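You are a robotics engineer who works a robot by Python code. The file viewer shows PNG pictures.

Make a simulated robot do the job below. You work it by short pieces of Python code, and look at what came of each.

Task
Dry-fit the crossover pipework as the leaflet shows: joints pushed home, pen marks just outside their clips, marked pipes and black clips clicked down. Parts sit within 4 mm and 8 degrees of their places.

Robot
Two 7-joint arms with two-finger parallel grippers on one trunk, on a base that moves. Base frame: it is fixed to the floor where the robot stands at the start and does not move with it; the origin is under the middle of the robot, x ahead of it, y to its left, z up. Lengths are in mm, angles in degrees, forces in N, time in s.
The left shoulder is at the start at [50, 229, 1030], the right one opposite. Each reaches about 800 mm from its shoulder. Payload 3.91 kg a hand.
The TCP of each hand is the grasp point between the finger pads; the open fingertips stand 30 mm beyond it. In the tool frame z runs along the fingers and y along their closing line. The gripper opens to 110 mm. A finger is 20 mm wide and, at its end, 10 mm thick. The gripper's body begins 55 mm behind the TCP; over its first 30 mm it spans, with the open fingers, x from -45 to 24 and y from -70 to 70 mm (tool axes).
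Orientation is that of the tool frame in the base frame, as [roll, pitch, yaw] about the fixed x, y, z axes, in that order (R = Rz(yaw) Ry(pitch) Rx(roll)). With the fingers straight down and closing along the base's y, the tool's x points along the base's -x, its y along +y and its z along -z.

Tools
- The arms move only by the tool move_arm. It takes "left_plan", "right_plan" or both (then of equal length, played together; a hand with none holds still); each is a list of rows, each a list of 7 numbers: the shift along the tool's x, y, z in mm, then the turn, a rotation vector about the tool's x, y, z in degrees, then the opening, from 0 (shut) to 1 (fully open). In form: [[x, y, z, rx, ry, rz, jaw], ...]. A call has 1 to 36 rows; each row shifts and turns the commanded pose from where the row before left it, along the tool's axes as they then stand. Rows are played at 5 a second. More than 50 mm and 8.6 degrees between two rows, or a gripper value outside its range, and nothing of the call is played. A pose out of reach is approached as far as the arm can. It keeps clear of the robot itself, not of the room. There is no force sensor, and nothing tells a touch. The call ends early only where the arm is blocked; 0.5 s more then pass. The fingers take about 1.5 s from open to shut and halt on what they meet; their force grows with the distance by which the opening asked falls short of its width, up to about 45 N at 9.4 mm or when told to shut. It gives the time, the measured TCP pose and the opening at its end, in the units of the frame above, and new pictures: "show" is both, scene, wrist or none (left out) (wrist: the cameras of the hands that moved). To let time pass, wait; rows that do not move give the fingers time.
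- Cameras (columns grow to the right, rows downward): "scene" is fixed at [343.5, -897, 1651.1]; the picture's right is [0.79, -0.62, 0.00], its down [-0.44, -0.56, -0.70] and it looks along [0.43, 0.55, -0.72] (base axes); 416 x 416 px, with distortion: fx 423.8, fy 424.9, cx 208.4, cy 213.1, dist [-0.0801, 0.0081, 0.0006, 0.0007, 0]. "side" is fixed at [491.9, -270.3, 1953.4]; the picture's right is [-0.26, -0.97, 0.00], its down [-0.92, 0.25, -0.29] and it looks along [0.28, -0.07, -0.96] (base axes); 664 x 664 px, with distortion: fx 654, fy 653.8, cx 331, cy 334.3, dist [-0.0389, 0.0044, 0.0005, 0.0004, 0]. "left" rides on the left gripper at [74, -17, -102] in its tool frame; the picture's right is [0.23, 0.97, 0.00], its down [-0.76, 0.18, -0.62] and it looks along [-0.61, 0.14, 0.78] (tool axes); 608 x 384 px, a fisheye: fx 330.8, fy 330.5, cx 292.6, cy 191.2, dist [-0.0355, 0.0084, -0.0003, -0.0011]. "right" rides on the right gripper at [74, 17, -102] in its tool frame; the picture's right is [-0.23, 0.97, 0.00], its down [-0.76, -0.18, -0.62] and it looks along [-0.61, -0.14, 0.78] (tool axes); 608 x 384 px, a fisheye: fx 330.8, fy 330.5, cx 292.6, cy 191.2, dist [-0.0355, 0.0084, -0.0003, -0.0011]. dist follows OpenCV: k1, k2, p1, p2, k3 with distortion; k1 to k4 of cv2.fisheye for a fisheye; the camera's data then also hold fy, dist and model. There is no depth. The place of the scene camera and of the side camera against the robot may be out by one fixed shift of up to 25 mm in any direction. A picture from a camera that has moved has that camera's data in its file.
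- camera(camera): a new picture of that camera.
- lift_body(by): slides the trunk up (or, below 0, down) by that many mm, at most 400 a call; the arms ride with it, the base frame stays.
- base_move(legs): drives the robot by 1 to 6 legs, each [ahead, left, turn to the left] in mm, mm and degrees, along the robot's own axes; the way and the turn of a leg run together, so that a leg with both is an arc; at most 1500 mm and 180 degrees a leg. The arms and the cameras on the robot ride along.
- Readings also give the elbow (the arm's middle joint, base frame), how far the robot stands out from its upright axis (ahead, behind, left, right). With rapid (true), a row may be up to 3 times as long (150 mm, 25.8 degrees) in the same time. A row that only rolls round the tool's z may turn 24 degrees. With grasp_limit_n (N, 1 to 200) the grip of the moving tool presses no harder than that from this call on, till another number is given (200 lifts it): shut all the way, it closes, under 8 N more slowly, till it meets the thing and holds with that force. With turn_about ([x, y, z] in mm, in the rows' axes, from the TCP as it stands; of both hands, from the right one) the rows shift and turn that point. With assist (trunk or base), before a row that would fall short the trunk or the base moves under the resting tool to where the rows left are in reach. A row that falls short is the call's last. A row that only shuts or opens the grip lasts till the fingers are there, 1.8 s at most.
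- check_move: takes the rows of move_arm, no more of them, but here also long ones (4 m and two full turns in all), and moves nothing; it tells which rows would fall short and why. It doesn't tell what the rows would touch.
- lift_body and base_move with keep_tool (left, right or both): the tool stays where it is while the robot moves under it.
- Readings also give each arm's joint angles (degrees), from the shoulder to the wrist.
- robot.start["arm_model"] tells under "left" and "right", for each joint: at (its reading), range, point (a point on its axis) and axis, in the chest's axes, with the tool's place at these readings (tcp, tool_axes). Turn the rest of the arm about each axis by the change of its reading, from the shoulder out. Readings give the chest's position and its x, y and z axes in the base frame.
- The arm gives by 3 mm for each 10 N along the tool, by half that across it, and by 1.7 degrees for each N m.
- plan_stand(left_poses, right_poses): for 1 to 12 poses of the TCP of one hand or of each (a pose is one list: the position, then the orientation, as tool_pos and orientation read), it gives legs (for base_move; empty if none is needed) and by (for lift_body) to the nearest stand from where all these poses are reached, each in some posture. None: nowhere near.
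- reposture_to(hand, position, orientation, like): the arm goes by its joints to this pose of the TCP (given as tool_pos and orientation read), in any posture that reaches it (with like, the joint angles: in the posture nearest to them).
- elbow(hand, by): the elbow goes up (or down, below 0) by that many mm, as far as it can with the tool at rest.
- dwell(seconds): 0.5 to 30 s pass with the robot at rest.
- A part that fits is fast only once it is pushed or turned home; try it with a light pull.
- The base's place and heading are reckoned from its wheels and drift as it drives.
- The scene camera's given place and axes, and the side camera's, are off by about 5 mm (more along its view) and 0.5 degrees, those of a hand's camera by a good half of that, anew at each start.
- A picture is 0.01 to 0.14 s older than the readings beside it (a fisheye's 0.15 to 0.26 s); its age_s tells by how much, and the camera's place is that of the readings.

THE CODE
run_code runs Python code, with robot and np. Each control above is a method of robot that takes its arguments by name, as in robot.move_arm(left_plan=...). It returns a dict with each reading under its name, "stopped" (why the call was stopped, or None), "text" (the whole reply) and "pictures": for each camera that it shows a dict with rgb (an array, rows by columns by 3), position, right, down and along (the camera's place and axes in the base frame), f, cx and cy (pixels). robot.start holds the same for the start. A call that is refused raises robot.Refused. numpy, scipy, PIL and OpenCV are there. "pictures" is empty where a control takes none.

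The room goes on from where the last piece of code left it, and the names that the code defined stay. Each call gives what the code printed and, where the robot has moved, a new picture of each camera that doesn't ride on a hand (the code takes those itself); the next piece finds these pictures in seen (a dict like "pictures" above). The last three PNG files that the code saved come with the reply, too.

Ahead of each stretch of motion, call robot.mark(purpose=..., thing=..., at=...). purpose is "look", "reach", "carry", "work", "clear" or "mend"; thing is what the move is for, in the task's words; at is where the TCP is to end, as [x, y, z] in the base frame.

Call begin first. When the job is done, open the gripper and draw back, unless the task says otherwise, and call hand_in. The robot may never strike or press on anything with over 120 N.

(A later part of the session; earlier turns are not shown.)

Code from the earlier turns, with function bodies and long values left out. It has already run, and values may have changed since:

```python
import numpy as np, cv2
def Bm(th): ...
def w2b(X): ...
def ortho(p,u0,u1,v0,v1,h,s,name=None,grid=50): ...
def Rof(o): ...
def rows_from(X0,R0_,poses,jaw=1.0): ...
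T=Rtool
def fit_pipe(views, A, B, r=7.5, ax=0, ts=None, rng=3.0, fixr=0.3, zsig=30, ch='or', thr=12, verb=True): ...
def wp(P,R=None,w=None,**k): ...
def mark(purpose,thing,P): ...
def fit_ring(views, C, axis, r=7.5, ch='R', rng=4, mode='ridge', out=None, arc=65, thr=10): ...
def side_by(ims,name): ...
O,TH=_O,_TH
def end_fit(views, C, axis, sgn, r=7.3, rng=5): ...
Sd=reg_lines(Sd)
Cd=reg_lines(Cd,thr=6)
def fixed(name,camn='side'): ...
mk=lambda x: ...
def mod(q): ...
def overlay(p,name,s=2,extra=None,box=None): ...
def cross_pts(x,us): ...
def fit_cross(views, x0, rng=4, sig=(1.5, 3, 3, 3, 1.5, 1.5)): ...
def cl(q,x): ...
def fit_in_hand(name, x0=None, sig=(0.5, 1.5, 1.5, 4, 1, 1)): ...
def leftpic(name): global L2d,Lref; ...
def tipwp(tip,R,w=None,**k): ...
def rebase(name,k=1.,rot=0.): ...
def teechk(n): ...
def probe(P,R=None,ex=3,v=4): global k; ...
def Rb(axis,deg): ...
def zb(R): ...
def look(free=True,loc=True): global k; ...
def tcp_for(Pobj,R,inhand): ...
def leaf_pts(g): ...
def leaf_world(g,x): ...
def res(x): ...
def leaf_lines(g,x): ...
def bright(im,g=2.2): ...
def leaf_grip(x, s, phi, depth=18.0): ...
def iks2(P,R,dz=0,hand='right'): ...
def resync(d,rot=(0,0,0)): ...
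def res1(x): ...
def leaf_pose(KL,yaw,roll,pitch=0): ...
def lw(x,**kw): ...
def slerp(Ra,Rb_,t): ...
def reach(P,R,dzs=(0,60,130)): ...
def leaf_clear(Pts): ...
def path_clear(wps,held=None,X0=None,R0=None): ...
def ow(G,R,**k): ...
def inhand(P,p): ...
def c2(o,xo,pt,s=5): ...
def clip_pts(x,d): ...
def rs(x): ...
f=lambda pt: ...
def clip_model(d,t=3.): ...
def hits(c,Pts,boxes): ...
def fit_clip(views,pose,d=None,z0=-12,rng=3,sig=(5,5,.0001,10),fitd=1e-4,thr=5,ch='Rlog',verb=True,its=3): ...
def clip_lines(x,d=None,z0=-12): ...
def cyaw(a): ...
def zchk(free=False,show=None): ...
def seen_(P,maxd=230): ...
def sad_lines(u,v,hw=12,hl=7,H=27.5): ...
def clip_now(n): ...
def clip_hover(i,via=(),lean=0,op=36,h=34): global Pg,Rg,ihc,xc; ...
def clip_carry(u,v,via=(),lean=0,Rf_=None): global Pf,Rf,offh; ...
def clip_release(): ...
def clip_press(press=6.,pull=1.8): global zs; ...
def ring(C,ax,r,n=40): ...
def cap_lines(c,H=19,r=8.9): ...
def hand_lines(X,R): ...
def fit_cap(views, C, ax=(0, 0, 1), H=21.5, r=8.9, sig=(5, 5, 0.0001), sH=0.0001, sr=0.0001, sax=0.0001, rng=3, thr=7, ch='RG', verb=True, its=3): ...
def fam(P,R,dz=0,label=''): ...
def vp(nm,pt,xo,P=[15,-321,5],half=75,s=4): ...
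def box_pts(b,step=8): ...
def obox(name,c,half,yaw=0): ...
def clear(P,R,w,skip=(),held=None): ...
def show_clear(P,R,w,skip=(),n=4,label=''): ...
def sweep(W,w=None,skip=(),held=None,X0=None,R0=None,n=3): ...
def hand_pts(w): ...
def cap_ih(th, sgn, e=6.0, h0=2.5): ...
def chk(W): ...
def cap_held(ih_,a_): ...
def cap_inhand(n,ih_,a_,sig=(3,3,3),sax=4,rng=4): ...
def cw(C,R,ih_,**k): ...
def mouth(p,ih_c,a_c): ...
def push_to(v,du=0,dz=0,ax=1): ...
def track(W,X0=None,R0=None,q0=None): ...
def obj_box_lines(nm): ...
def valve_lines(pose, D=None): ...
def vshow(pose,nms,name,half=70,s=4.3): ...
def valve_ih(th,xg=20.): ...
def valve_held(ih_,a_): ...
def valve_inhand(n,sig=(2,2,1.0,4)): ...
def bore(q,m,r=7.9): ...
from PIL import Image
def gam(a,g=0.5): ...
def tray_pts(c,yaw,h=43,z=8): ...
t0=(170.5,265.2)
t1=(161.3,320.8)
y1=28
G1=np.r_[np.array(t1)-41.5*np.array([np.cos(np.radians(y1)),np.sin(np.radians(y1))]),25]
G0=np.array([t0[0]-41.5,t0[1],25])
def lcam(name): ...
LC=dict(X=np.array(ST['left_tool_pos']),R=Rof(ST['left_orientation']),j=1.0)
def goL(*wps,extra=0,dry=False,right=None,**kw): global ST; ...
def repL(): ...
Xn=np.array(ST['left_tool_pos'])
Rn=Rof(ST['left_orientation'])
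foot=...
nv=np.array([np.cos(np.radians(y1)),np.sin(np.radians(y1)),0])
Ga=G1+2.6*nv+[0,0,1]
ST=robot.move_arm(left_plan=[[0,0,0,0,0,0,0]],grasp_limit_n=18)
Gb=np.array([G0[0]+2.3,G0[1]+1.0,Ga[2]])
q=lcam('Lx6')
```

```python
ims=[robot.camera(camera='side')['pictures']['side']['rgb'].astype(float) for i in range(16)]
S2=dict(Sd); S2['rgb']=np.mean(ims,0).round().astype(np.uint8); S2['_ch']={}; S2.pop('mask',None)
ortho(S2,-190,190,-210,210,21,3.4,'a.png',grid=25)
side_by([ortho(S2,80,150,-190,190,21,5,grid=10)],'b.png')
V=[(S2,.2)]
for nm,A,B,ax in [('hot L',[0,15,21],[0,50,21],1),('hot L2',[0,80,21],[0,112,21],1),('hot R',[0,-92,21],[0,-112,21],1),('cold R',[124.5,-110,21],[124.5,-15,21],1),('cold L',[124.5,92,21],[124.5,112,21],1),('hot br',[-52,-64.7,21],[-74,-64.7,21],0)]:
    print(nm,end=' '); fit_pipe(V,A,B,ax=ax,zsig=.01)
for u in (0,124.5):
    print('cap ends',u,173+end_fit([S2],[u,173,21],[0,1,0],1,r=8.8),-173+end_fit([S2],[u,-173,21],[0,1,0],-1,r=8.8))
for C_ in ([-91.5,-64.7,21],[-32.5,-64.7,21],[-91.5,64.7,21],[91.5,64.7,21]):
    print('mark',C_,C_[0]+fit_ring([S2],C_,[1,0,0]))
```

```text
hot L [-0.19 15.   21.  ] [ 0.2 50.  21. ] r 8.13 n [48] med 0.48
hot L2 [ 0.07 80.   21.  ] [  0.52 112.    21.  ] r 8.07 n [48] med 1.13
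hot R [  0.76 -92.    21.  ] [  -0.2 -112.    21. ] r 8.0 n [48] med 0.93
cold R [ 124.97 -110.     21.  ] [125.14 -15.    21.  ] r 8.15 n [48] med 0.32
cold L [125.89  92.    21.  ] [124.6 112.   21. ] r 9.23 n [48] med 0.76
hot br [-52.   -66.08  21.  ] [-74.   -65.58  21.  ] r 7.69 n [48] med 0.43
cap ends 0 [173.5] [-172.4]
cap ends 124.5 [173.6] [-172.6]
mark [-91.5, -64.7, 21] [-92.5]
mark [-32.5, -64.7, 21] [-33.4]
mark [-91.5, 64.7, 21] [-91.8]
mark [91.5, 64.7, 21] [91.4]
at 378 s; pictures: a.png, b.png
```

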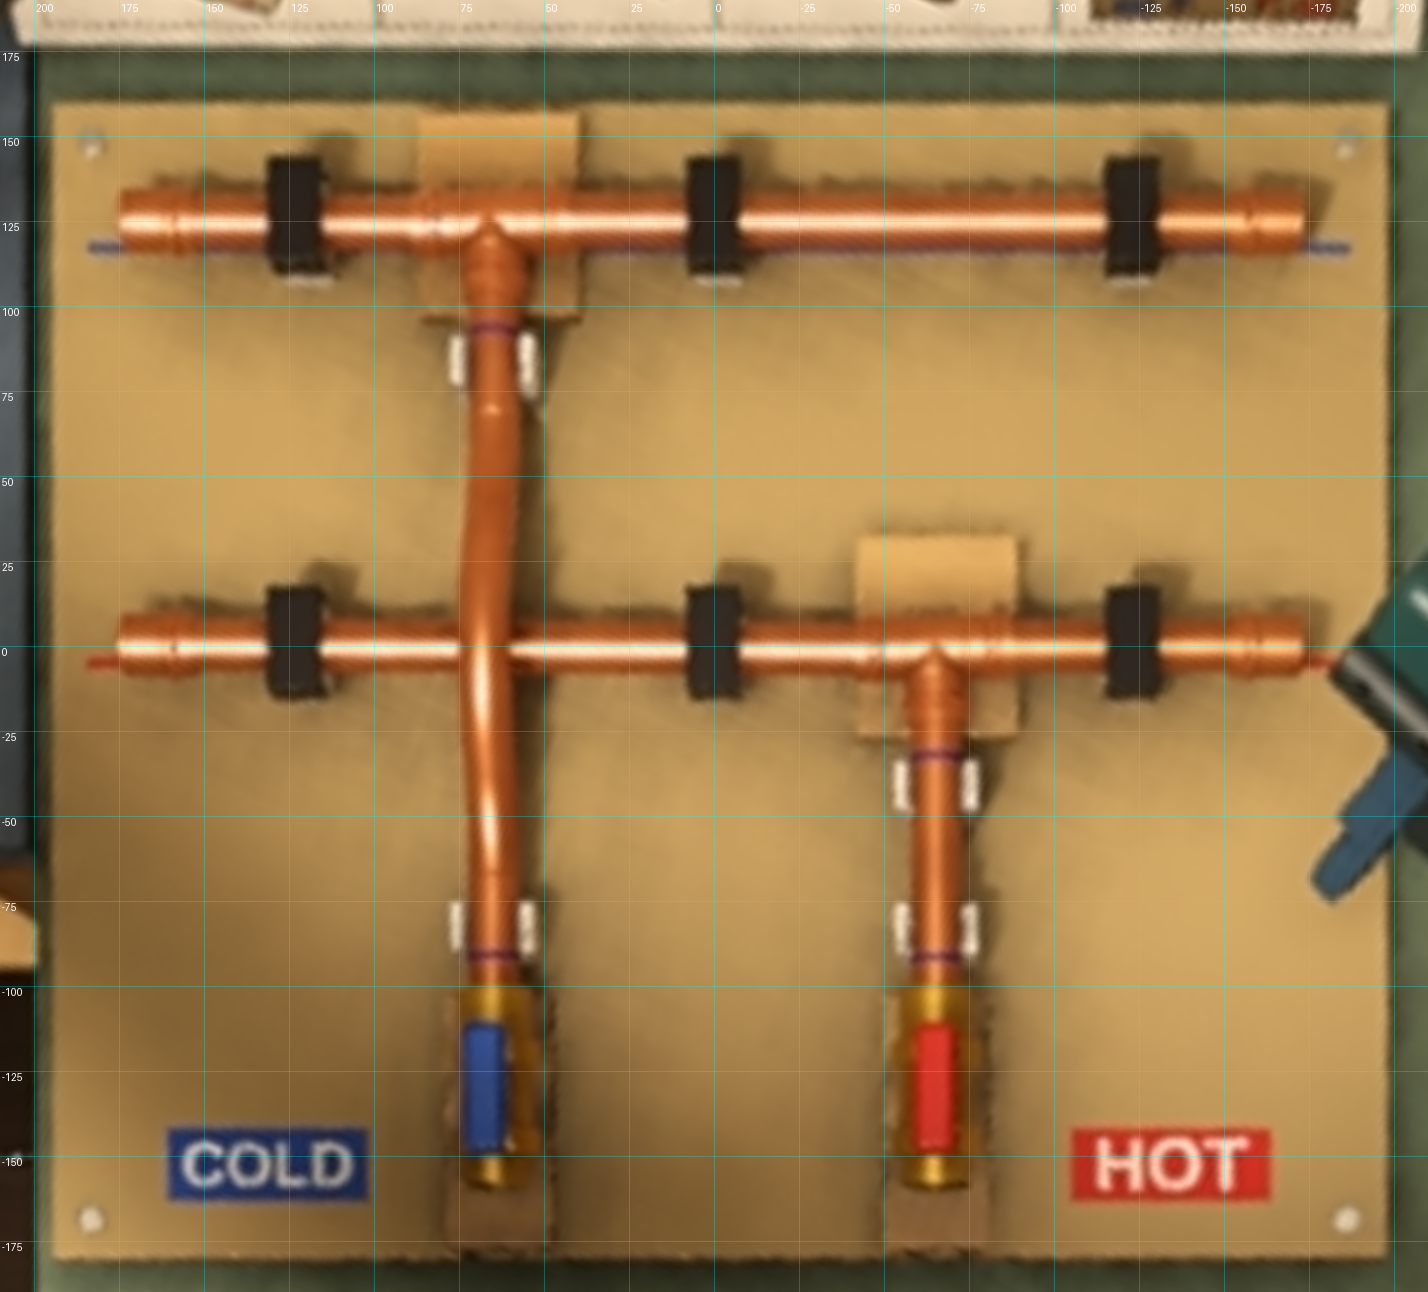

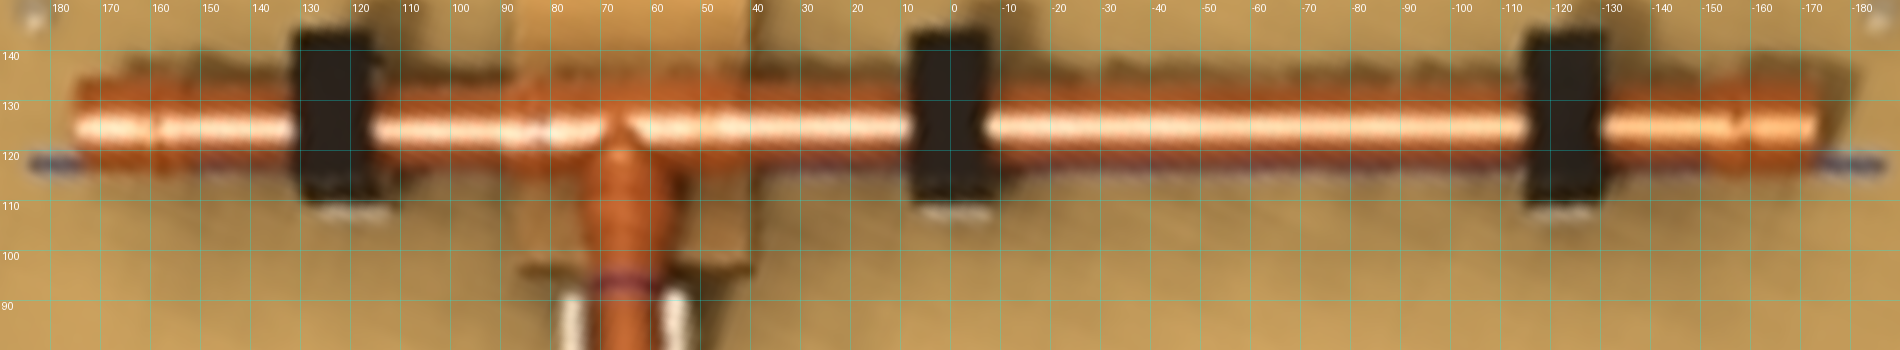

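```python
Pe=np.array([-30,330,215.])
mark('clear','red scrap tray',Pe)
ST=robot.move_arm(left_plan=[[0,0,0,0,0,0,26/110]],grasp_limit_n=200); LC['j']=26/110; repL()
XR=np.array(ST['right_tool_pos']); RR=Rof(ST['right_orientation']); jR=ST['right_grip_width']/110
def right(n):
    out=[]
    for i in range(1,n+1):
        s=i/n; s=s*s*(3-2*s); out.append((XR+s*(Bm(TH)@np.array([-40,-40,55.])),RR,jR+(1-jR)*s))
    return rows_from(XR,RR,out)
print(robot.check_move(right_plan=right(10))['text'])
goL(wp(Gb+[0,0,40],w=26,v=20,b=5),wp(Gb+[-5,0,110],w=40,v=35,b=35),wp(Pe,w=110,v=40),right=right,extra=1)
print(ST['right_tool_pos'],ST['right_grip_width'],ST['left_grip_width'])
S3=fixed('Sx3','side'); C3=fixed('Cx3','scene')
side_by([Image.fromarray(x['rgb']).resize((996,996),Image.BICUBIC) for x in (Sd,S3)],'a.png')
side_by([Image.fromarray(x['rgb']).resize((996,996),Image.BICUBIC) for x in (Cd,C3)],'b.png')
```

```text
t 378.8 tcp [130.9 267.2  25. ] err [-0.4  1.  -1.3] rot [ 0.1  0.2 -0.2] w 26.4 q [  71   48 -102   56  -86   62  -75] chest 1263.2 None
every row is in reach
t 381.5 tcp [-31.2 328.9 214.8] err [-1.2 -1.1 -0.2] rot [-0.2  0.  -0.3] w 110.1 q [ 90  91 -95 108 -92  85 -66] chest 1263.2 None
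[664.4, -420.6, 1036.9] 108.3 110.1
at 382 s; pictures: scene, side, a.png, b.png
```

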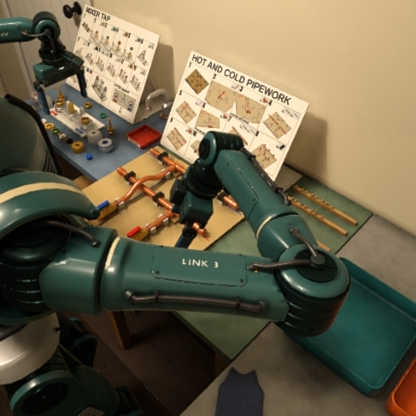

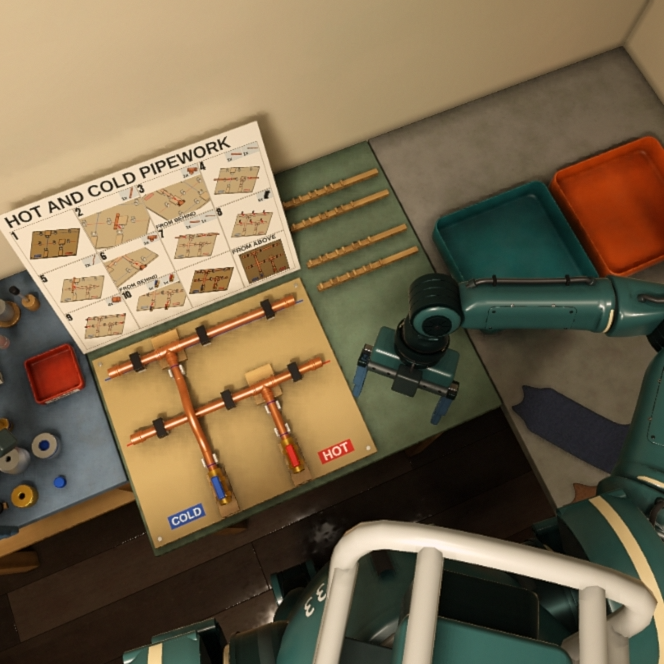

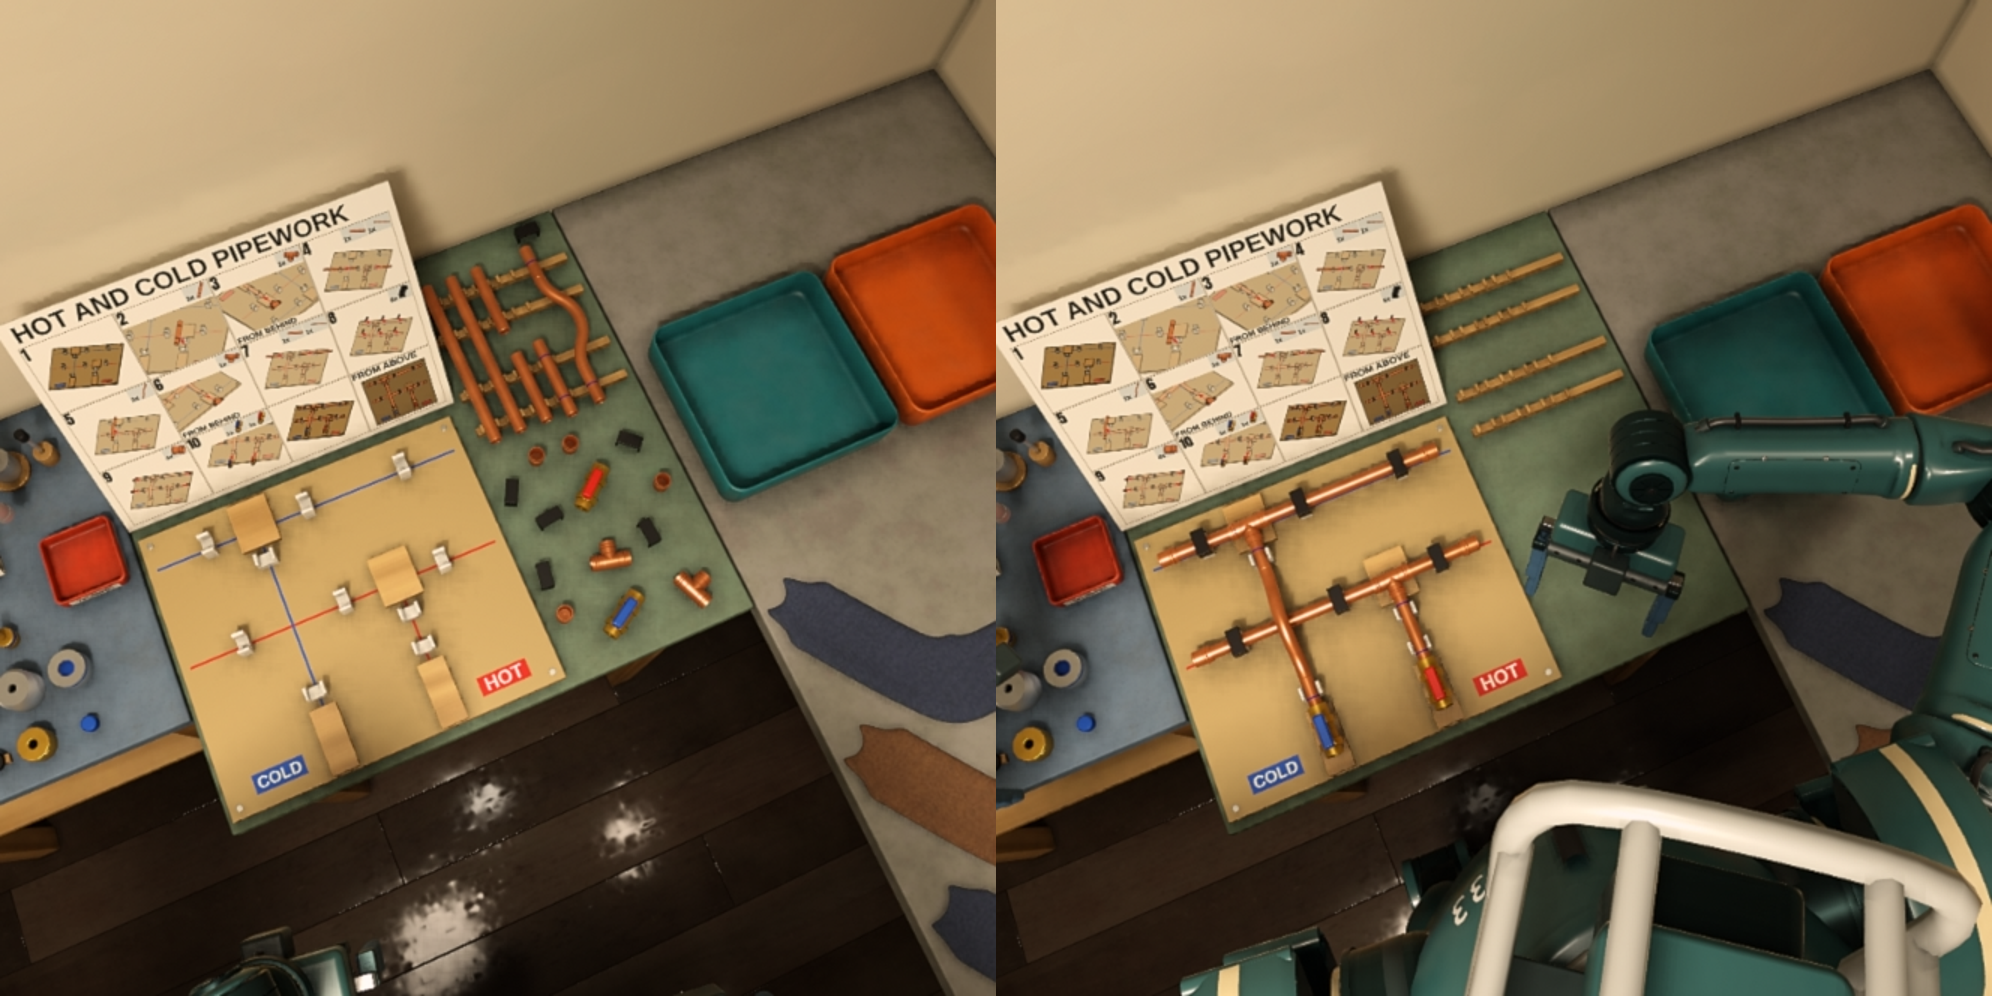

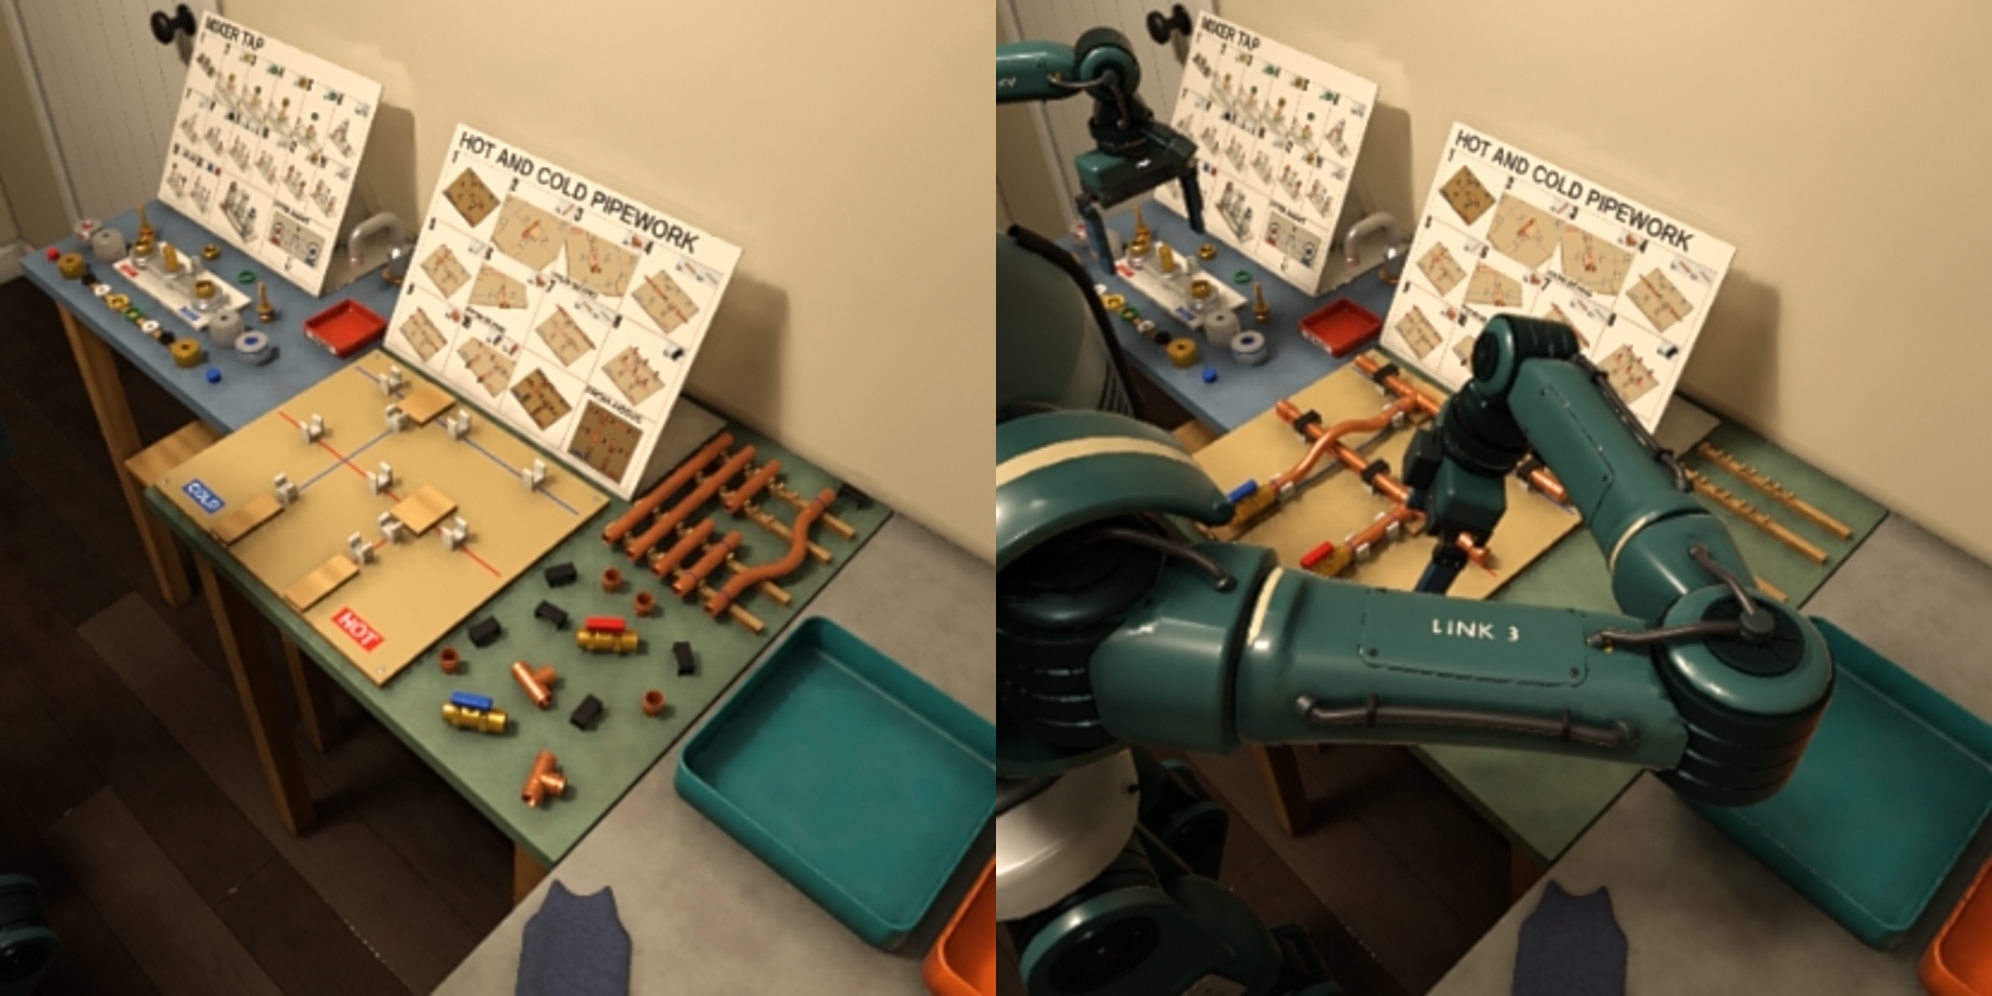

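Request:
hand_in()

```text
Handed in.
```

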